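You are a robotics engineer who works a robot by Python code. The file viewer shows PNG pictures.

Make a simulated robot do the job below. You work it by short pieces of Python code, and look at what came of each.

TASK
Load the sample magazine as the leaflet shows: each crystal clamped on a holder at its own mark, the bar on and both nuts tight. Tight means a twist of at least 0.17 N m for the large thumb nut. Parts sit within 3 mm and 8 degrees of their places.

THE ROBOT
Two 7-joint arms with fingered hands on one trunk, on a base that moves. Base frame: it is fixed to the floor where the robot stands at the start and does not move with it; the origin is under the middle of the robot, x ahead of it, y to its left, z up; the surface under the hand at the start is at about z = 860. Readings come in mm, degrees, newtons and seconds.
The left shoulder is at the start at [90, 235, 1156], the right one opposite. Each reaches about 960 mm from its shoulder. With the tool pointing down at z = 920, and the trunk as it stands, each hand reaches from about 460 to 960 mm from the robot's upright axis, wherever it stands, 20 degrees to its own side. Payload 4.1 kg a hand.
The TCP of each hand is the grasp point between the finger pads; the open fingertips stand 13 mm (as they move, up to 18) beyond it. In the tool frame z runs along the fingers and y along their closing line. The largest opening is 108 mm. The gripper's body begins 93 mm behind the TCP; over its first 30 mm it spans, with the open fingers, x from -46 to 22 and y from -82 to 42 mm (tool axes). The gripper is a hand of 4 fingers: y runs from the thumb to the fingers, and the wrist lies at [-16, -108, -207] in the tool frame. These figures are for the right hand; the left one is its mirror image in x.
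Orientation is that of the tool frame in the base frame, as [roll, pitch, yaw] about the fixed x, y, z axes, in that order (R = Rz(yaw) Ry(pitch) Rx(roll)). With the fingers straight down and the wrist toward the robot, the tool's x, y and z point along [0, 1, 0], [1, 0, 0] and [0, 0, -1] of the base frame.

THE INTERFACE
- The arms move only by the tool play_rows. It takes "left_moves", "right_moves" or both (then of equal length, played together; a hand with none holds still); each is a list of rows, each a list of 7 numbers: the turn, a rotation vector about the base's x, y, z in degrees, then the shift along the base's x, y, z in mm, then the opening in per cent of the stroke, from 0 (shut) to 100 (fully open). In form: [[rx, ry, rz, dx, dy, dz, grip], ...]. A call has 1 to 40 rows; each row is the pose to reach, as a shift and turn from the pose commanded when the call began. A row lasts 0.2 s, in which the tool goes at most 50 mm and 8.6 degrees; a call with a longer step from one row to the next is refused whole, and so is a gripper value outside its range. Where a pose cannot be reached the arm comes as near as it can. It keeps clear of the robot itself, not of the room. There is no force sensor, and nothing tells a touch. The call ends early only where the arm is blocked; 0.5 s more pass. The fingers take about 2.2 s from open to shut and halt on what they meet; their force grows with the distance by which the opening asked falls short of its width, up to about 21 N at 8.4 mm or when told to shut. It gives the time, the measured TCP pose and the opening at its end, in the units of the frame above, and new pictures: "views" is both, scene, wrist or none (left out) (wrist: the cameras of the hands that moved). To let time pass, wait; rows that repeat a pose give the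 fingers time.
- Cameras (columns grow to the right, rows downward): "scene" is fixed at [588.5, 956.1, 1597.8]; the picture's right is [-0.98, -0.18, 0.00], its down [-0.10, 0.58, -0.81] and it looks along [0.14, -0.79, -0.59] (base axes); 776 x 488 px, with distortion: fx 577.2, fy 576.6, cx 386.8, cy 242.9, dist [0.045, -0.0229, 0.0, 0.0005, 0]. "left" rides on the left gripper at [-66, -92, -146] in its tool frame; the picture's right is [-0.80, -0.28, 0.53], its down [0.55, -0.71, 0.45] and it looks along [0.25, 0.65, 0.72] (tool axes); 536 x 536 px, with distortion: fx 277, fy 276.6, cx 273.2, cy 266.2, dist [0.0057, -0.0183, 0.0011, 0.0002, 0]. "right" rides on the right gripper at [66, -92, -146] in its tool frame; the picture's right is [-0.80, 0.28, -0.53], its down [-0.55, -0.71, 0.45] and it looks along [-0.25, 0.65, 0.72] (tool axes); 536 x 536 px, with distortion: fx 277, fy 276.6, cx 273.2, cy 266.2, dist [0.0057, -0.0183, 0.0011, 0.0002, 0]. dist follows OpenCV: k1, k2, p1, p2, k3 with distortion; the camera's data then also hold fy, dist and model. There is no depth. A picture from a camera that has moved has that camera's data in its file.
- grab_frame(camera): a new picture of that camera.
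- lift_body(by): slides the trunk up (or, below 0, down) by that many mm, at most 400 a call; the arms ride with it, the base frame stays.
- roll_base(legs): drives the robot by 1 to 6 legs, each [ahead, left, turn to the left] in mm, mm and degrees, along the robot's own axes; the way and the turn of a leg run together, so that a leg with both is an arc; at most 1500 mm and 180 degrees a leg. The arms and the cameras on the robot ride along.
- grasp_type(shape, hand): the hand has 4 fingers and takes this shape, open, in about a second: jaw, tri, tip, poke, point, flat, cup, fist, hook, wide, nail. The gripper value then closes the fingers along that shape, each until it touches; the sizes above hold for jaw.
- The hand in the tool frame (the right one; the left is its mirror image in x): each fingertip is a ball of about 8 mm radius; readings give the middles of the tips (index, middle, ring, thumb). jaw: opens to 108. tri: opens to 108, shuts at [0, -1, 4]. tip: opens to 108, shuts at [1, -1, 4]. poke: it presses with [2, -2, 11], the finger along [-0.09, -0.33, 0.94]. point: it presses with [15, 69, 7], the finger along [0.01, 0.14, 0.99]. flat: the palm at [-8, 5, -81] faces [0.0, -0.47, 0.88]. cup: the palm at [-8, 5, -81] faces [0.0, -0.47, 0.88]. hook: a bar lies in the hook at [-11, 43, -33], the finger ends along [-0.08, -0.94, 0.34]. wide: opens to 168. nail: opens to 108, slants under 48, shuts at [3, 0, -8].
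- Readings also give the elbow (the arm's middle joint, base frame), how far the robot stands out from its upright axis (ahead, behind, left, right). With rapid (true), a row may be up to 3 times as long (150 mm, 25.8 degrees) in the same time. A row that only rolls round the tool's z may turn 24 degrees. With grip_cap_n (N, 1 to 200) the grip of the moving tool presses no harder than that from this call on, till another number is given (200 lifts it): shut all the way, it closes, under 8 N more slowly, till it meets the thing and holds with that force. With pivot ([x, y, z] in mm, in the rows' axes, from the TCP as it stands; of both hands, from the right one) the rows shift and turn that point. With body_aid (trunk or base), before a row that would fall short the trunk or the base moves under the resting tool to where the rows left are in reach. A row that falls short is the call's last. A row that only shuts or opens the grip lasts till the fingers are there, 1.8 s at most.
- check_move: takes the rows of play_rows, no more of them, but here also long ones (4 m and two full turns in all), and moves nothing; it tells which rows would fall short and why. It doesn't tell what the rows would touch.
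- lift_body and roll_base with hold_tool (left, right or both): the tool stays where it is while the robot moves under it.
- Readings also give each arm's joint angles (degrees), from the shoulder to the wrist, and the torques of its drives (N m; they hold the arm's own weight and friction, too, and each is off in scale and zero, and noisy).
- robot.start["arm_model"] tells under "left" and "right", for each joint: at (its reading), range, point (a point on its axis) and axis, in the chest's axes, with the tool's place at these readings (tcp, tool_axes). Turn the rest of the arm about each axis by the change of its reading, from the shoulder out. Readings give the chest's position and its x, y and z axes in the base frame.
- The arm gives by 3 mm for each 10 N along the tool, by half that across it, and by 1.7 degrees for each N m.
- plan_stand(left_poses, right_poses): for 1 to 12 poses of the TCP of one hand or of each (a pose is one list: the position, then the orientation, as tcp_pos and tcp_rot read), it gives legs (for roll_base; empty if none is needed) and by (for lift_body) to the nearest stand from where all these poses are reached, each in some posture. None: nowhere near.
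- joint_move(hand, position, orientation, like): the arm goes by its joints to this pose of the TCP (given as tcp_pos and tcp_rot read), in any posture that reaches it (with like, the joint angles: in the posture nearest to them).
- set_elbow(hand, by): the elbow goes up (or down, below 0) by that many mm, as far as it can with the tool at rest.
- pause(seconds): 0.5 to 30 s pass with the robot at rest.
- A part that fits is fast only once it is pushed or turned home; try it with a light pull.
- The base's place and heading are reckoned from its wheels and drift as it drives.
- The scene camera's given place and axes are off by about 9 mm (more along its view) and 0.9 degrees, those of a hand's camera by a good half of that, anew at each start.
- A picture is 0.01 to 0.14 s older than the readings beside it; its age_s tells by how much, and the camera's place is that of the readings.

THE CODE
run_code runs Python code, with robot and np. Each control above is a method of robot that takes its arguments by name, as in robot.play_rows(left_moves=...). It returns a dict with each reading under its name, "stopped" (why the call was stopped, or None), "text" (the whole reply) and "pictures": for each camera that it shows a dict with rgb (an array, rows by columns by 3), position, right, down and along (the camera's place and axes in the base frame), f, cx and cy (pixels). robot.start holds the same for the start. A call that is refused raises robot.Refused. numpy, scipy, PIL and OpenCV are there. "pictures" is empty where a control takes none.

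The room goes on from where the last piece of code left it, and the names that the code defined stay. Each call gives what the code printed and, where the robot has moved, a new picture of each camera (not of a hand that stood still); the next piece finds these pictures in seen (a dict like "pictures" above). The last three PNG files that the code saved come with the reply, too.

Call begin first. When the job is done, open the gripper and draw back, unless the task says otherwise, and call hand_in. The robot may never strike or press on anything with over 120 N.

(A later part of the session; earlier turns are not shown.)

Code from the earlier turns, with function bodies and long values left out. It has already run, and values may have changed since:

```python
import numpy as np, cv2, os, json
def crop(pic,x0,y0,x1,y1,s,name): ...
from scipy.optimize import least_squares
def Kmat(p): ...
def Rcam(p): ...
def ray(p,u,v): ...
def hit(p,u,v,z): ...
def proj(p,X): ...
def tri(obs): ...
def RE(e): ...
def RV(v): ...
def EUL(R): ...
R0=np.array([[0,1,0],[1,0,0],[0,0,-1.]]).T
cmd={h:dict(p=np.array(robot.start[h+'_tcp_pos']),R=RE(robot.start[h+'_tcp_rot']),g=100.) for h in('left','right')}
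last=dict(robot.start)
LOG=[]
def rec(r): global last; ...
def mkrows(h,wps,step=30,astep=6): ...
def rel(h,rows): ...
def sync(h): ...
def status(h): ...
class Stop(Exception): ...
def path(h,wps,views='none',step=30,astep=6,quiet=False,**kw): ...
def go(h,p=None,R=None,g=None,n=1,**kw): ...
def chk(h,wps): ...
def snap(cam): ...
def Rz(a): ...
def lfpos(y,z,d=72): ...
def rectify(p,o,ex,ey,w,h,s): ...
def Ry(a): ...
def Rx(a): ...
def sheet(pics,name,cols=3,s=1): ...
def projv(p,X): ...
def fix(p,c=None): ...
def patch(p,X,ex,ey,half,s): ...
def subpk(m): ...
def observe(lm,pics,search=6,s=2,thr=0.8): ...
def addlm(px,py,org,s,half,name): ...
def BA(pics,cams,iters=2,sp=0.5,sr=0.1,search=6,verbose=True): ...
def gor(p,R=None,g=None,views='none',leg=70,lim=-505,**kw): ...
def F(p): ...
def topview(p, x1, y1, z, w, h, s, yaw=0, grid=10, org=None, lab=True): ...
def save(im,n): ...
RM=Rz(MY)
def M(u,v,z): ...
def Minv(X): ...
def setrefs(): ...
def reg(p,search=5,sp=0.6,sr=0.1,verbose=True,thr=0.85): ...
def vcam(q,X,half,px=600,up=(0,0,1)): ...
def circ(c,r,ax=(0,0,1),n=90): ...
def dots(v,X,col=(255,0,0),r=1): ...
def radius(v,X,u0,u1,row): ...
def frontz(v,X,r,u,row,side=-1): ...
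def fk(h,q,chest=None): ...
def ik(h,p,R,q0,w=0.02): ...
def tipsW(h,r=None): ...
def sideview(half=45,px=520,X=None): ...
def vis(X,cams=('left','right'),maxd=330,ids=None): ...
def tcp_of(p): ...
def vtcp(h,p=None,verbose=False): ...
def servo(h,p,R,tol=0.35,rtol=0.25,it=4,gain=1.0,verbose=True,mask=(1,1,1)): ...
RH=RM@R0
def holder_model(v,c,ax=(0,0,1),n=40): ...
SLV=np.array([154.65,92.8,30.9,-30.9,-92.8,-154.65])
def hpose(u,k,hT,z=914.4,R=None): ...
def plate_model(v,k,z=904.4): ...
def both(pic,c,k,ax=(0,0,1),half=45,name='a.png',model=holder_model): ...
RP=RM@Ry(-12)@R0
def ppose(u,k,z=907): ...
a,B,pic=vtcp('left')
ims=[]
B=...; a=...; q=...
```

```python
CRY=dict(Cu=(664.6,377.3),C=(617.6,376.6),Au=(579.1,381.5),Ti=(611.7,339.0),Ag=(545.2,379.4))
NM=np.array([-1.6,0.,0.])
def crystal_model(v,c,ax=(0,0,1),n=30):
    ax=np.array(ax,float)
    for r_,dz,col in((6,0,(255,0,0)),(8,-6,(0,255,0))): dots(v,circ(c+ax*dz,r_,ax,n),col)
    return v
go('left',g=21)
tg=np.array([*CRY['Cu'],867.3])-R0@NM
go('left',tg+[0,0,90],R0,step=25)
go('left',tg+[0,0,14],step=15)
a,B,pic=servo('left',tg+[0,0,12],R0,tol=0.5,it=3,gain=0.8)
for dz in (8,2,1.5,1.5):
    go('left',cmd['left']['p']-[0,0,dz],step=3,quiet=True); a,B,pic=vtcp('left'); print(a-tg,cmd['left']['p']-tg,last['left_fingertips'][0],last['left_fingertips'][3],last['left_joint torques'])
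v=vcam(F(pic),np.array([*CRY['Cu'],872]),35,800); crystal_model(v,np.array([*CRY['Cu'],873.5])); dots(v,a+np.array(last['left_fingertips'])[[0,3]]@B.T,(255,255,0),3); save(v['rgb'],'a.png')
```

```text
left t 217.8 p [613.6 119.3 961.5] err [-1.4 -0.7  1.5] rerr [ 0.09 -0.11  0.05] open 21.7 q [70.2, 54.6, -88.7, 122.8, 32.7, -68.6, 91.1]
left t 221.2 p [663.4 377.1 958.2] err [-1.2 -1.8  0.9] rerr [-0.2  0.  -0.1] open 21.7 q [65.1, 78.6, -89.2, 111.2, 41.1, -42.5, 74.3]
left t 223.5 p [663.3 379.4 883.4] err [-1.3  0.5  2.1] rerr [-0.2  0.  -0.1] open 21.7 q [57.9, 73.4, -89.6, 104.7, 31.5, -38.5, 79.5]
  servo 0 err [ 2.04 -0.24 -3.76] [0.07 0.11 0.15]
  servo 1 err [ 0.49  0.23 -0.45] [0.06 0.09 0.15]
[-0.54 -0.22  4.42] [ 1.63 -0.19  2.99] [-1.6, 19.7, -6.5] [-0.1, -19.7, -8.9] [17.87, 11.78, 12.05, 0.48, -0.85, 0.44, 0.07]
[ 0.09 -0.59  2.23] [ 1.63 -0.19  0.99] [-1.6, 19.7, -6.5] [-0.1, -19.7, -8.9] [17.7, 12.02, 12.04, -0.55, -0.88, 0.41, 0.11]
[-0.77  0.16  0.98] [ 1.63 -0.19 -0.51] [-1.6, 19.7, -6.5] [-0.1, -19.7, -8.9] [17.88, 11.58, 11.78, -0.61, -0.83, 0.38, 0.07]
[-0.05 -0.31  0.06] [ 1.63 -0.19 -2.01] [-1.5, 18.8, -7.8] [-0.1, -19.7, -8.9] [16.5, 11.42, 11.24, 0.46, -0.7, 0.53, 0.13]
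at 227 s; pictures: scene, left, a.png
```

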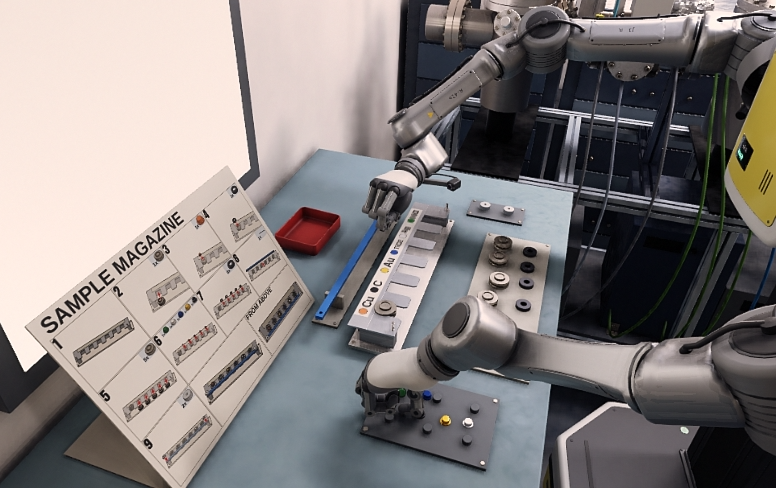

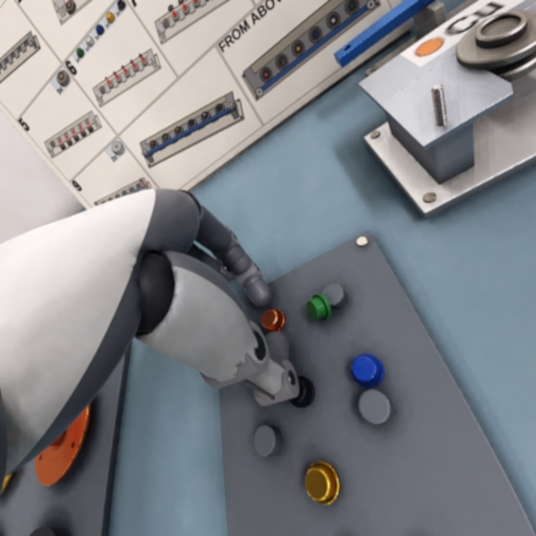

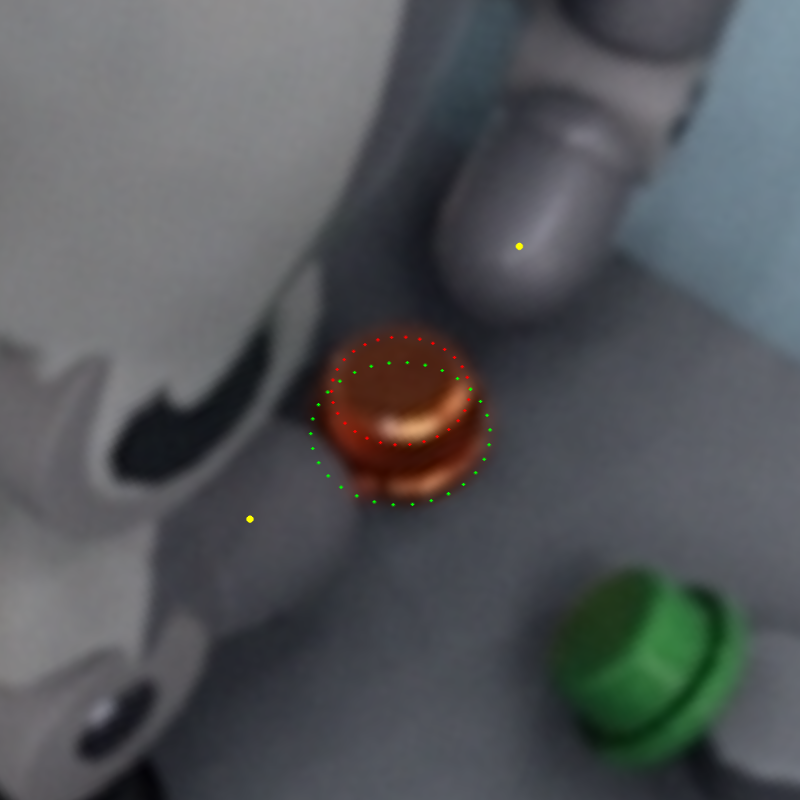

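```python
go('left',cmd['left']['p']-[0,0,0.8],quiet=True); print(last['left_fingertips'][0],last['left_fingertips'][3],last['left_joint torques'])
r=go('left',g=0,grip_cap_n=5,views='wrist'); print(r['left_fingertips'][0],r['left_fingertips'][3])
a1,B1,P1=vtcp('left',r['pictures']['left']); print(a1-tg)
r=go('left',cmd['left']['p']+[0,0,7],step=4,views='wrist'); print(r['left_fingertips'][0],r['left_fingertips'][3])
a2,B2,P2=vtcp('left',r['pictures']['left']); print(a2-tg)
cT=B1.T@(np.array([*CRY['Cu'],873.5])-a1); print(cT)
vs=[]
for aa,BB,pp in((a1,B1,P1),(a2,B2,P2)):
    c=aa+BB@cT; v=vcam(F(pp),c,25,750); crystal_model(v,c,-BB[:,2]); vs.append(v)
sheet(vs,'a.png',2)
```

```text
[-1.5, 18.8, -7.8] [-0.1, -19.7, -8.9] [15.54, 12.52, 10.25, 0.45, -0.59, 0.32, 0.02]
left t 228.3 p [664.7 377.6 867.8] err [-1.53 -1.11  3.31] rerr [-0.2 -0.2 -0.2] open 5.3 q [56.2, 71.8, -89.0, 102.6, 29.9, -37.7, 80.1]
[-2.0, 13.0, -7.4] [-1.2, -11.7, -7.7]
[ 0.3  -0.92  0.75]
left t 229.2 p [663.9 378.5 872.8] err [-2.33 -0.21  1.31] rerr [-0.2 -0.1 -0.2] open 9.6 q [56.6, 72.3, -89.1, 103.3, 30.6, -38.1, 79.7]
[-2.8, 13.5, -7.5] [-2.2, -12.2, -9.9]
[-0.71 -0.01  4.97]
[-0.69 -0.27 -5.45]
at 229 s; pictures: scene, left, a.png
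```

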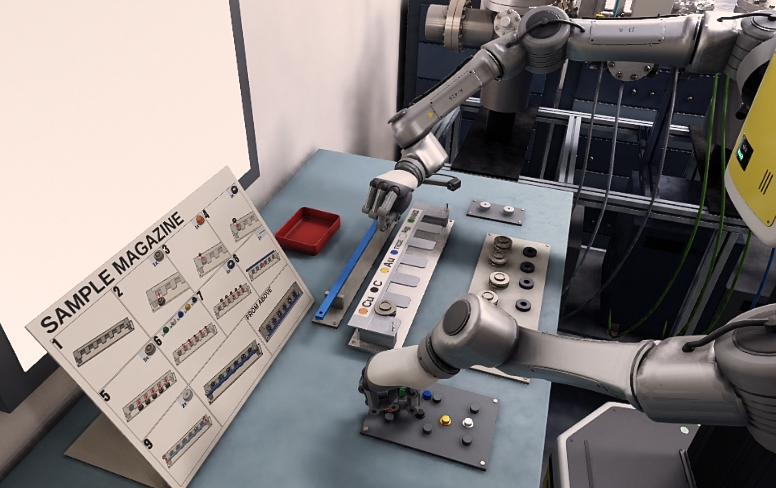

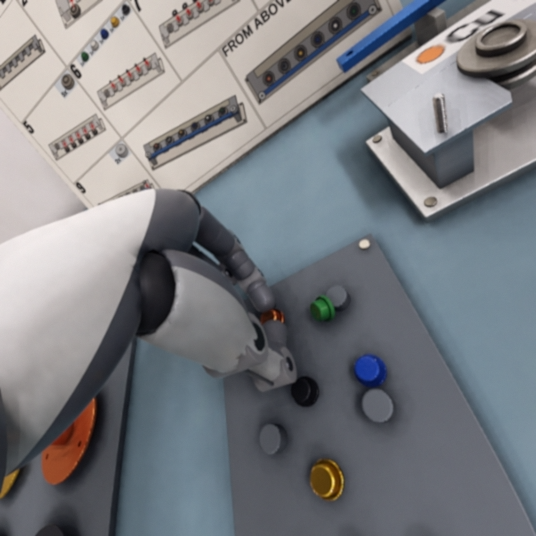

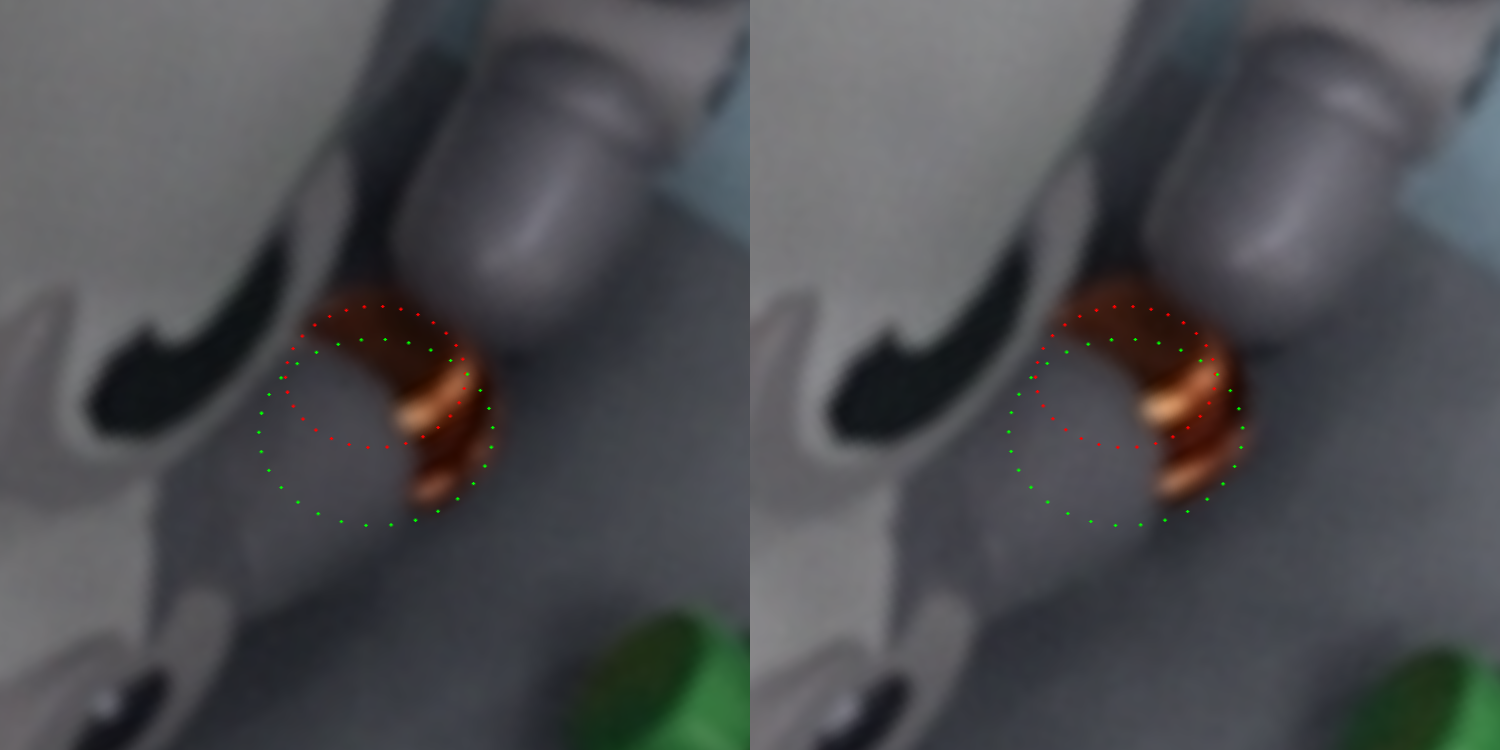

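```python
rec(robot.pause(seconds=4)); P3=snap('left')
def tooldiff(p0,p1,box=(255,300,295,340)):
    x0,y0,x1,y1=box; A=p0['rgb'][y0:y1,x0:x1].astype(float);Bq=p1['rgb'][y0:y1,x0:x1].astype(float)
    def cen(I):
        w=np.clip(I.max(2)-I.min(2)-15,0,None); yy,xx=np.mgrid[:w.shape[0],:w.shape[1]]; return np.array([(w*xx).sum(),(w*yy).sum()])/w.sum(),w.sum()
    return cen(A),cen(Bq)
print(tooldiff(P2,P3),last['left_opening'])
go('left',cmd['left']['p']+[0,0,24],step=8)
print(tooldiff(P2,snap('left')))
HC=np.array([M(-14.65,v_,913.3) for v_ in SLV])
go('left',[660,330,935],step=10)
go('left',HC[0]+[0,0,22]-RH@cT,RH,step=12,astep=2)
a,B,pic=vtcp('left'); print(tooldiff(P2,pic))
vs=both(pic,a+B@cT,None,-B[:,2],half=25,model=crystal_model)
```

```text
((array([19.29, 15.66]), np.float64(7926.0)), (array([19.3 , 15.65]), np.float64(7334.0))) 9.6
left t 234.2 p [664.3 379.  896. ] err [-1.93  0.29  0.51] rerr [-0.  -0.1 -0. ] open 9.6 q [58.8, 74.2, -88.9, 105.8, 33.5, -39.5, 78.1]
((array([19.29, 15.66]), np.float64(7926.0)), (array([20.81, 15.27]), np.float64(6477.0)))
left t 236.2 p [658.  330.  935.6] err [-2.   0.   0.6] rerr [-0.  -0.  -0.1] open 9.6 q [63.9, 73.8, -89.0, 113.0, 35.5, -47.4, 80.8]
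left t 239.2 p [706.9 191.3 930.8] err [-0.59 -0.85  0.95] rerr [-0.09  0.11  0.15] open 9.6 q [70.0, 56.4, -89.7, 105.0, 38.7, -51.7, 78.8]
((array([19.29, 15.66]), np.float64(7926.0)), (array([17.73, 15.03]), np.float64(13179.0)))
reg 103 4 rms 0.08 [ 0.65 -0.14  0.93  0.01 -0.02 -0.05]
at 239 s; pictures: scene, left, a.png
```

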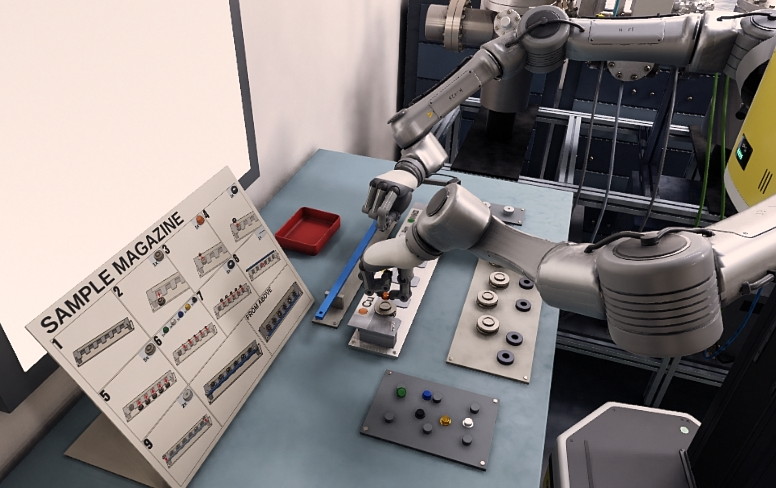

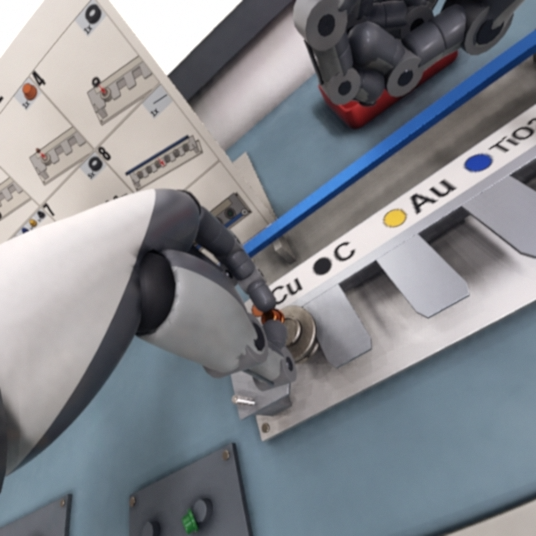

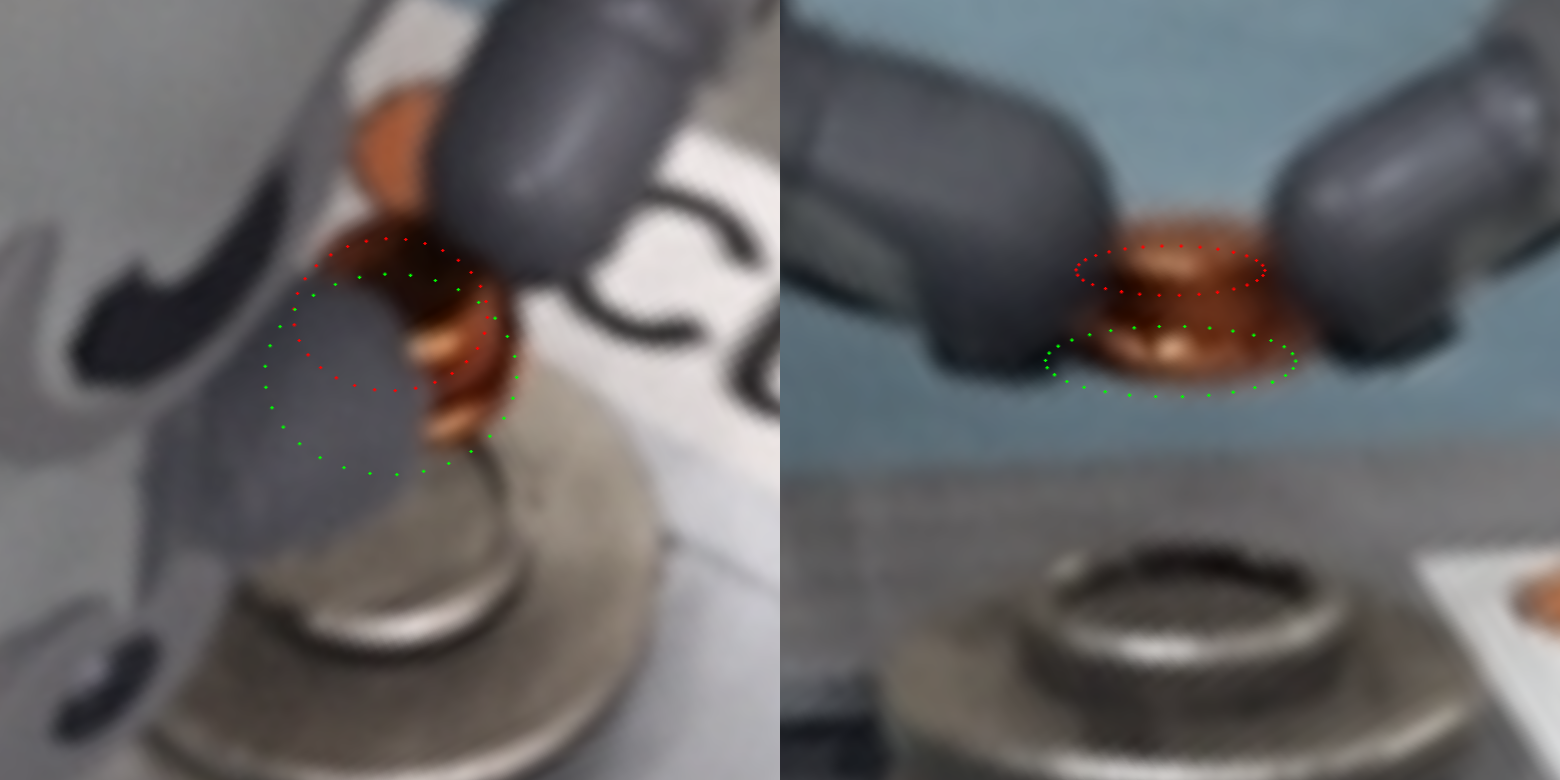

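```python
X,e=tri([(vs[0],398,287),(vs[1],415,243)]); print(X,e); cT=B.T@(X-a); print(cT)
qL,qR=F(LOG[86]),F(LOG[87])
vh=[vcam(q,HC[0],16,500) for q in (qL,qR,F(LOG[103]))]
for v in vh: holder_model(v,HC[0])
vv=[vcam(F(pp),X,16,500) for pp in (pic,LOG[103])]
for v in vv: crystal_model(v,X)
sheet(vh+vv,'a.png')
```

```text
[707.6  190.28 937.74] [[2.4, -4.5], [-4.1, 2.9]]
[-0.52  1.11 -6.91]
at 239 s; pictures: a.png
```

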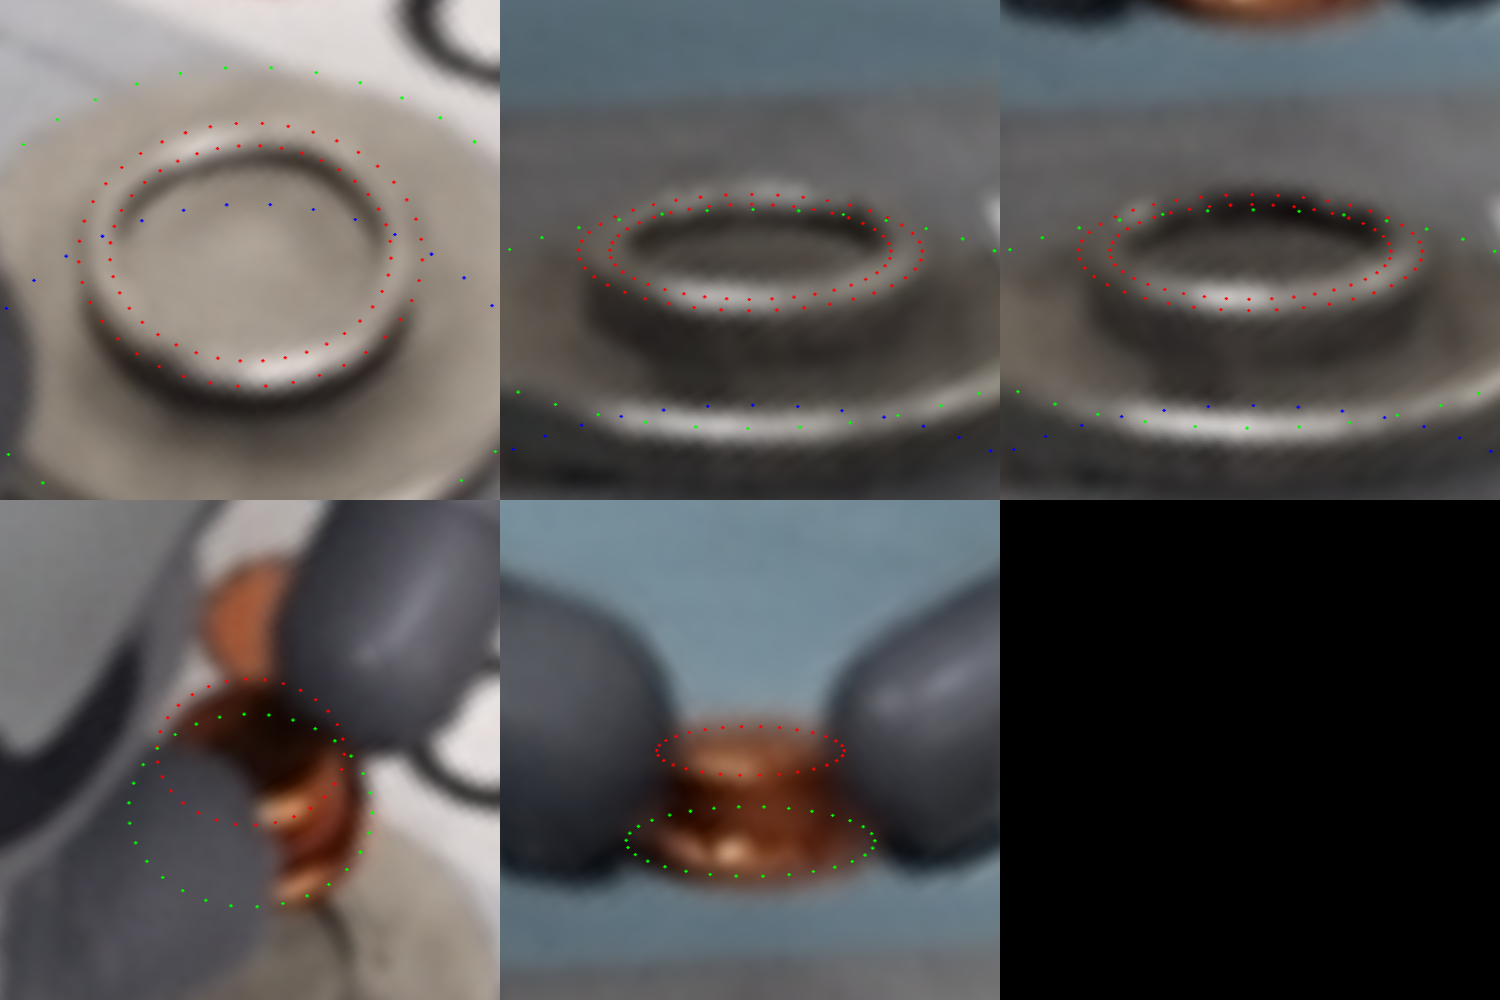

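```python
tg=np.array([*HC[0][:2],922.2])-RH@cT
go('left',cmd['left']['p']+(tg+[0,0,3]-a),step=4)
a,B,pic=servo('left',tg+[0,0,0.5],RH,tol=0.3,rtol=0.6,it=6,gain=0.7)
def ch_model(v,c,ax=(0,0,1)): crystal_model(v,c,ax); dots(v,circ(HC[KK],8.8,n=40),(0,255,255)); return v
KK=0
vs=both(pic,a+B@cT,None,-B[:,2],half=22,model=ch_model)
```

```text
left t 240.5 p [705.1 191.9 917.8] err [-1.92 -1.5   0.49] rerr [-0.2   0.03  0.15] open 9.6 q [68.6, 55.9, -89.7, 104.1, 37.1, -51.1, 79.2]
  servo 0 err [ 0.51 -0.33 -2.59] [ 0.27  0.05 -0.14]
  servo 1 err [ 0.17 -0.06 -0.32] [ 0.25  0.07 -0.13]
  servo 2 err [ 0.18 -0.08 -0.42] [ 0.25  0.09 -0.13]
  servo 3 err [ 0.16 -0.12 -0.47] [ 0.25  0.09 -0.14]
  servo 4 err [ 0.17 -0.14 -0.47] [ 0.25  0.09 -0.14]
  servo 5 err [-0.16  0.37  0.69] [ 0.25  0.08 -0.13]
  servo 6 err [-0.44 -0.32 -0.16] [ 0.23  0.07 -0.15]
reg 111 4 rms 0.08 [ 0.65 -0.15  0.99  0.01 -0.01 -0.05]
at 244 s; pictures: scene, left, a.png
```

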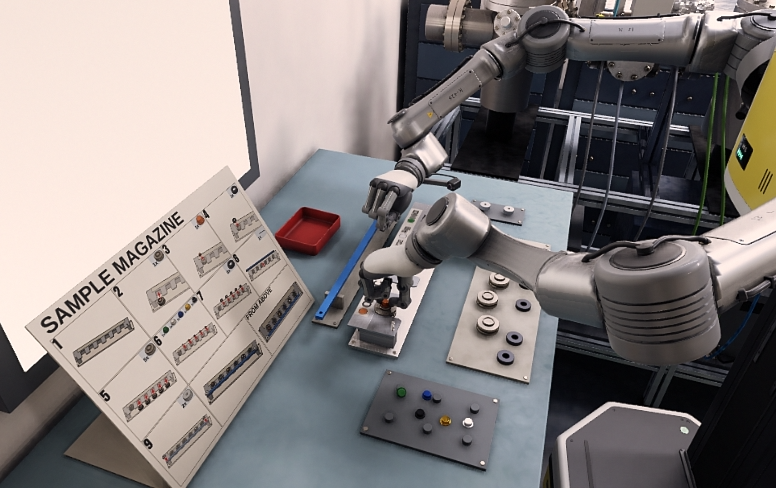

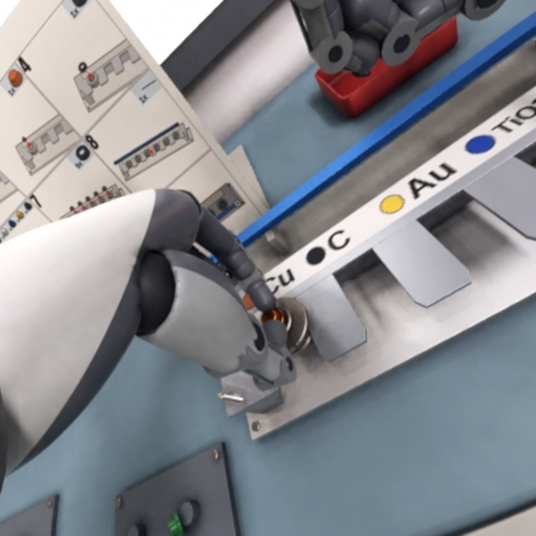

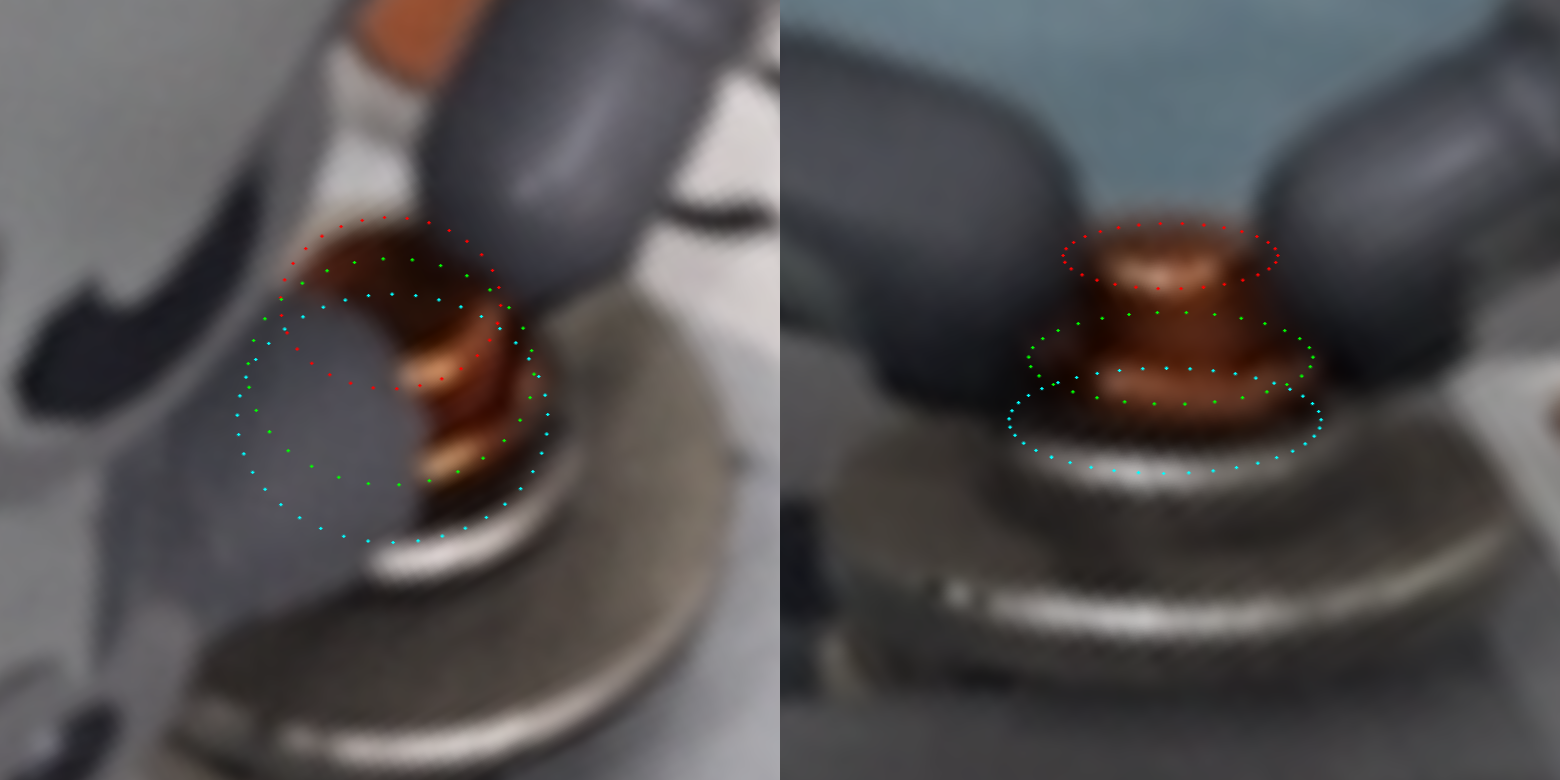

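```python
go('left',cmd['left']['p']+[-0.3,-0.2,-1.8],n=3)
a,B,pic=vtcp('left'); print(a+B@cT-HC[0],last['left_fingertips'][0],last['left_fingertips'][3],last['left_joint torques'])
vs=both(pic,a+B@cT,None,-B[:,2],half=22,model=ch_model)
```

```text
left t 245.5 p [705.2 193.  915.6] err [-2.24  0.05  2.6 ] rerr [-0.32 -0.16  0.15] open 9.7 q [68.1, 55.6, -89.6, 103.6, 36.7, -50.8, 79.2]
[0.06 0.03 7.83] [-2.8, 13.5, -7.5] [-2.2, -12.2, -9.9] [21.28, 8.18, 11.36, 0.05, -0.79, 0.37, 0.07]
reg 113 5 rms 0.07 [ 0.62  0.09  1.03  0.08 -0.01 -0.05]
at 245 s; pictures: scene, a.png
```

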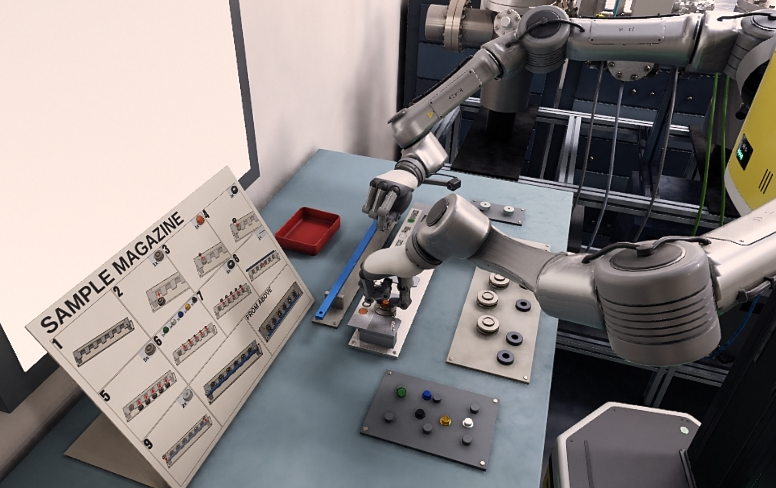

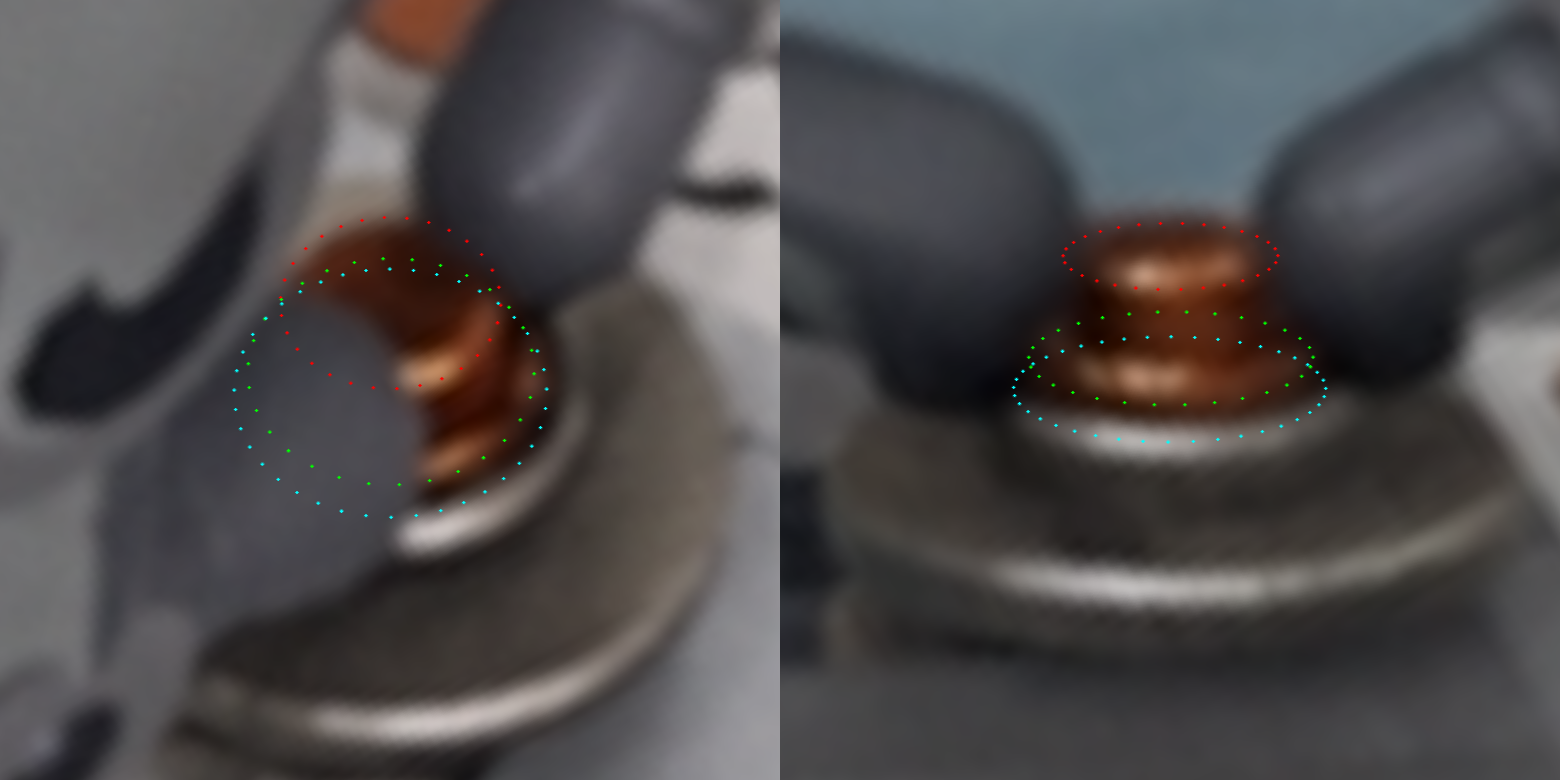

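```python
go('left',cmd['left']['p']+[0,0,-0.4],n=2,quiet=True)
r=go('left',g=17); print(r['left_fingertips'][0],r['left_fingertips'][3])
go('left',cmd['left']['p']+[0,0,14],step=4,quiet=True)
go('left',cmd['left']['p']+[0,15,25],step=12)
a,B,pic=vtcp('left')
vs=both(pic,HC[0]+[0,0,5.8],None,half=22,model=ch_model)
```

```text
left t 247.7 p [705.2 193.1 912. ] err [-2.24  0.15 -0.6 ] rerr [-0.31 -0.06  0.15] open 18.1 q [68.0, 55.6, -89.6, 103.7, 36.5, -50.9, 79.3]
[-2.2, 17.4, -6.8] [-0.2, -16.6, -8.9]
left t 249.8 p [705.8 207.3 954.4] err [-1.64 -0.65  2.8 ] rerr [-0.32 -0.16  0.15] open 18.0 q [72.0, 59.7, -89.9, 107.0, 41.3, -51.1, 77.3]
reg 115 5 rms 0.08 [ 0.54 -0.24  0.96 -0.01 -0.   -0.05]
at 250 s; pictures: scene, left, a.png
```

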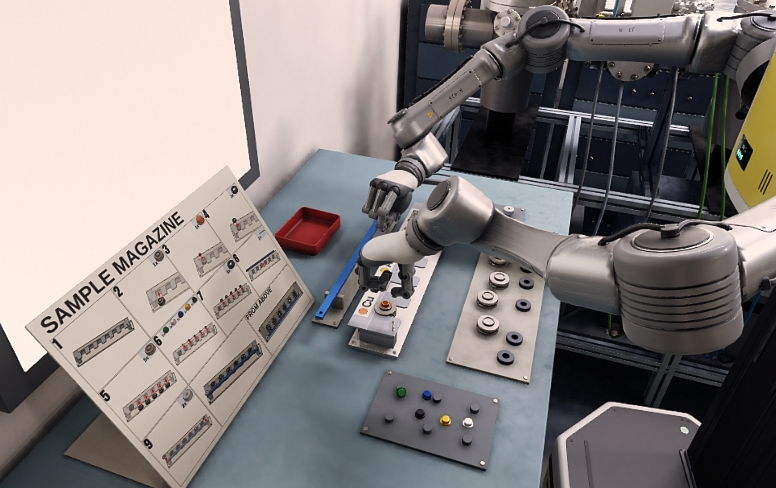

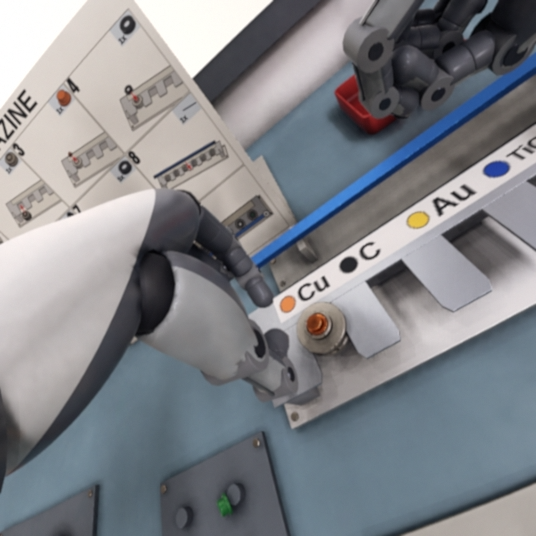

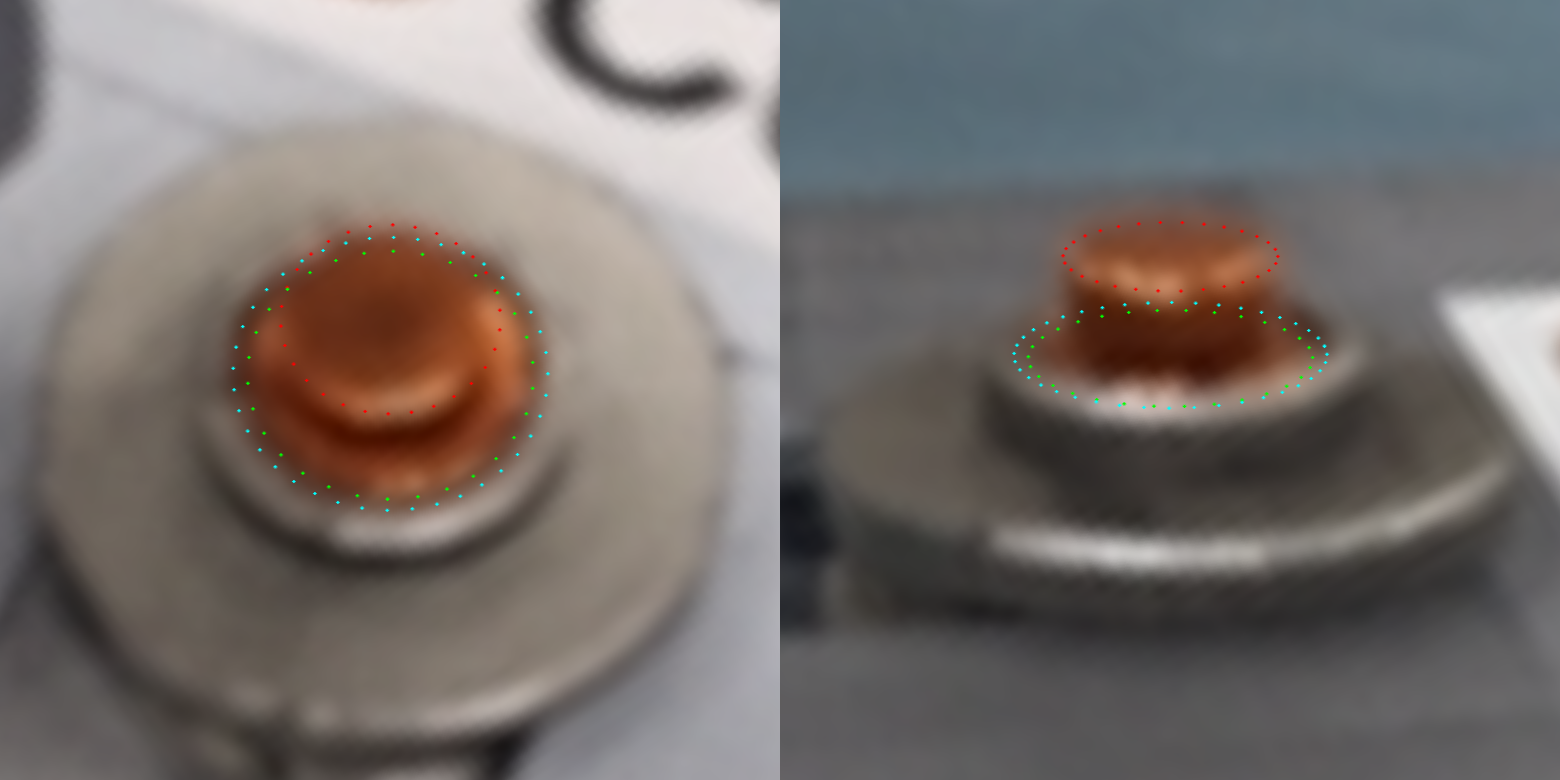

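```python
def ring_model(v,c,ax=(0,0,1),n=40):
    ax=np.array(ax,float)
    for r_,dz,col in((6.5,0,(255,0,0)),(14,0,(255,0,0)),(14,-6.3,(0,255,0))): dots(v,circ(c+ax*dz,r_,ax,n),col)
    return v
def fit_dark(q,c0,r=14.05,h=6.3,half=22):
    # silhouette fit of a dark upright cylinder: x,y of its axis
    c=np.array(c0,float)
    for it in range(2):
        v=vcam(q,c-[0,0,h/2],half,400); g=cv2.GaussianBlur(v['rgb'][...,0].astype(np.float32),(0,0),1.5)
        def sil(cc):
            pts=np.vstack([projv(v,circ(cc-[0,0,.5],r)),projv(v,circ(cc-[0,0,h-.3],r))]).astype(np.float32); return cv2.convexHull(pts)[:,0].astype(float)
        H=sil(c); ce=H.mean(0); E=[]
        for i in range(len(H)):
            t=H[(i+1)%len(H)]-H[i-1]; nn=np.array([t[1],-t[0]]);nn/=np.linalg.norm(nn); nn*=np.sign(nn@(H[i]-ce))
            s=np.arange(-22,22.1,.5); P=(H[i]+s[:,None]*nn).astype(np.float32); pr=cv2.remap(g,P[None,:,0],P[None,:,1],cv2.INTER_LINEAR)[0]
            d=np.gradient(pr); k=d.argmax()
            if d[k]>0.4 and 0<k<len(s)-1 and pr.min()>3: E.append((P[k],nn))
        EP=np.array([e[0] for e in E]);EN=np.array([e[1] for e in E])
        f=lambda x:((EP*EN).sum(1)-(sil(np.array([x[0],x[1],c[2]]))@EN.T).max(0)-x[2])
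        s=least_squares(f,[c[0],c[1],0],loss='soft_l1',f_scale=1.,diff_step=1e-4); c[:2]=s.x[:2]
    return c,round(s.x[2]*2*half/400,2),len(E),round(float(np.median(np.abs(s.fun)))*2*half/400,2)
for i in (12,51,52,53,58): print(i,fit_dark(F(LOG[i]),[489.4,232.5,872.6]))
go('left',[560,232,950],g=36,step=25)
r=go('left',[500,232,905],g=36,step=20,views='wrist'); q=reg(r['pictures']['left'])
c=fit_dark(q,[489.4,232.5,872.6]); print(c)
vs=[ring_model(vcam(qq,c[0],22,500),c[0]) for qq in (q,F(LOG[51]),F(LOG[12]))]; sheet(vs,'a.png')
```

```text
12 (array([490.22, 232.99, 872.6 ]), np.float64(0.36), 92, 0.11)
51 (array([490.38, 232.94, 872.6 ]), np.float64(0.68), 88, 0.06)
52 (array([490.11, 232.97, 872.6 ]), np.float64(0.47), 77, 0.16)
53 (array([490.24, 232.75, 872.6 ]), np.float64(0.48), 92, 0.09)
58 (array([490.34, 232.64, 872.6 ]), np.float64(0.48), 92, 0.09)
left t 251.6 p [558.6 230.9 951.1] err [-1.4 -1.1  1.1] rerr [-0.32 -0.16  0.15] open 37.0 q [61.8, 72.8, -89.2, 132.9, 25.6, -60.2, 88.6]
left t 253.0 p [498.3 233.5 906. ] err [-1.7  1.5  1. ] rerr [-0.32 -0.16  0.15] open 37.0 q [53.3, 73.1, -92.4, 137.3, 12.3, -63.0, 94.2]
reg 116 32 rms 0.06 [ 0.28  1.51 -0.58  0.06 -0.16 -0.02]
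(array([490.42, 232.54, 872.6 ]), np.float64(0.33), 84, 0.19)
at 253 s; pictures: scene, left, a.png
```

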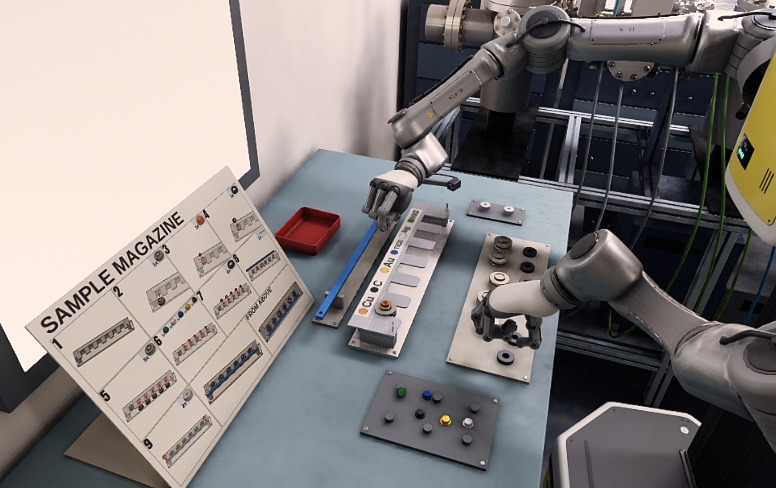

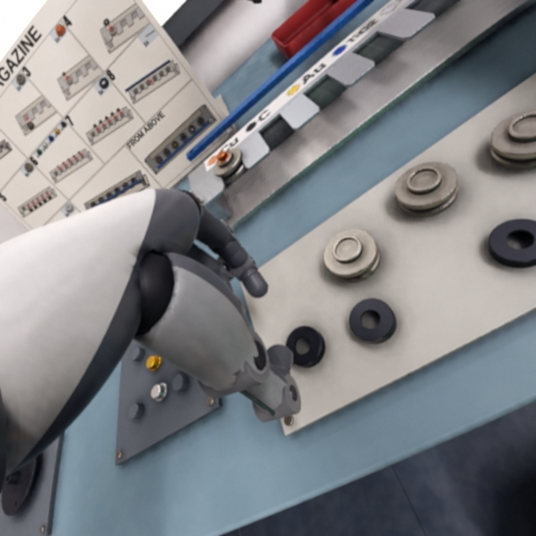

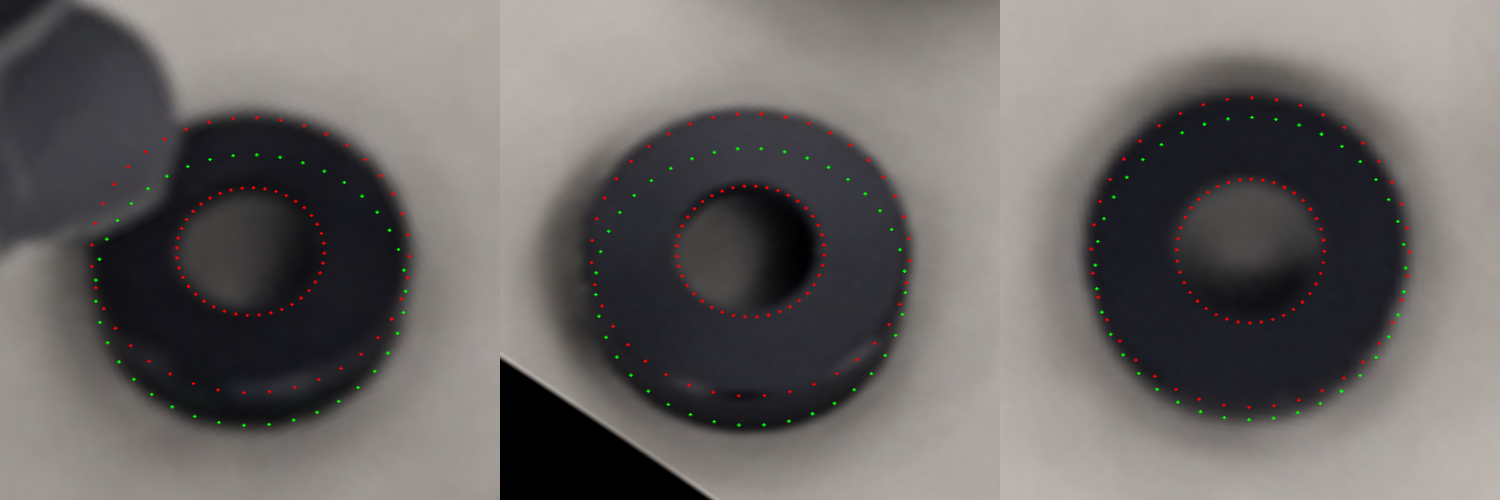

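```python
def touch_down(tg,R,h='left',pre=10,steps=(6,2,1.3,1.2,1.0,1.0),thr=0.9):
    go(h,tg+[0,0,pre+2],R,step=12,quiet=True)
    a,B,pic=servo(h,tg+[0,0,pre],R,tol=0.55,rtol=0.5,it=3,gain=0.8,verbose=False); off=cmd[h]['p']-a; print('hover err',a-tg-[0,0,pre])
    t0=np.array(last[h+'_fingertips'])[[0,3]]
    for dz in steps:
        go(h,cmd[h]['p']-[0,0,dz],step=3,quiet=True); a,B,pic=vtcp(h); lag=(a+off-cmd[h]['p'])[2]
        print(' ',a-tg,'lag',round(lag,2),last[h+'_fingertips'][0],last[h+'_fingertips'][3],last[h+'_joint torques'][:4])
        if a[2]-tg[2]<1.2 and lag>thr: break
    return a,B,pic
RG=np.array([490.3,232.8,873.0]); NR=np.array([-1.1,0,0])
tg=np.array([*RG[:2],867.5])-RH@NR
a,B,pic=touch_down(tg,RH)
r=go('left',g=0,grip_cap_n=5,views='wrist'); print(r['left_fingertips'][0],r['left_fingertips'][3])
a1,B1,P1=vtcp('left',r['pictures']['left']); print(a1-tg)
r=go('left',cmd['left']['p']+[0,0,8],step=4,views='wrist'); print(r['left_fingertips'][0],r['left_fingertips'][3])
a2,B2,P2=vtcp('left',r['pictures']['left']); print(a2-tg)
rT=B1.T@(RG-a1); print(rT)
vs=[]
for aa,BB,pp in((a1,B1,P1),(a2,B2,P2)):
    c=aa+BB@rT; v=vcam(F(pp),c,32,750); ring_model(v,c,-BB[:,2]); vs.append(v)
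sheet(vs,'a.png',2)
```

```text
hover err [-0.45  0.43  0.12]
  [ 0.94 -0.39  3.23] lag -0.89 [-0.6, 27.3, -6.5] [0.7, -27.0, -9.5] [11.82, 10.53, 9.88, 5.87]
  [ 0.4  -0.18  1.77] lag -0.35 [-0.6, 27.3, -6.5] [0.7, -27.0, -9.5] [12.85, 10.97, 9.92, 5.35]
  [ 0.15 -0.12  0.36] lag -0.46 [-0.6, 27.3, -6.5] [0.7, -27.0, -9.5] [13.15, 9.75, 9.68, 5.57]
  [ 0.47 -0.38 -0.01] lag 0.37 [-0.6, 27.3, -6.5] [0.7, -27.0, -9.5] [12.26, 9.9, 8.52, 5.48]
  [-0.38 -0.04 -0.61] lag 0.77 [-0.7, 27.6, -7.3] [0.9, -28.4, -8.7] [13.04, 9.48, 8.2, 4.29]
  [ 0.11 -0.18 -0.52] lag 1.86 [-0.7, 27.6, -7.3] [0.9, -28.4, -8.7] [10.47, 8.74, 7.59, 3.9]
left t 261.2 p [490.9 234.2 865.5] err [-1.63  0.16  2.02] rerr [-0.32 -0.16  0.15] open 27.6 q [49.0, 70.6, -93.9, 133.5, 6.1, -61.5, 96.2]
[-2.3, 22.1, -7.7] [0.1, -21.3, -9.1]
[ 1.33 -0.45 -1.18]
left t 262.1 p [490.4 233.3 872.4] err [-2.13 -0.74  0.92] rerr [-0.3   0.04  0.15] open 21.8 q [49.6, 71.1, -93.6, 134.4, 7.2, -61.8, 95.7]
[-1.4, 18.8, -7.2] [-1.0, -18.8, -8.6]
[-0.02 -0.32  5.16]
[-0.86 -1.34 -6.69]
at 262 s; pictures: scene, left, a.png
```

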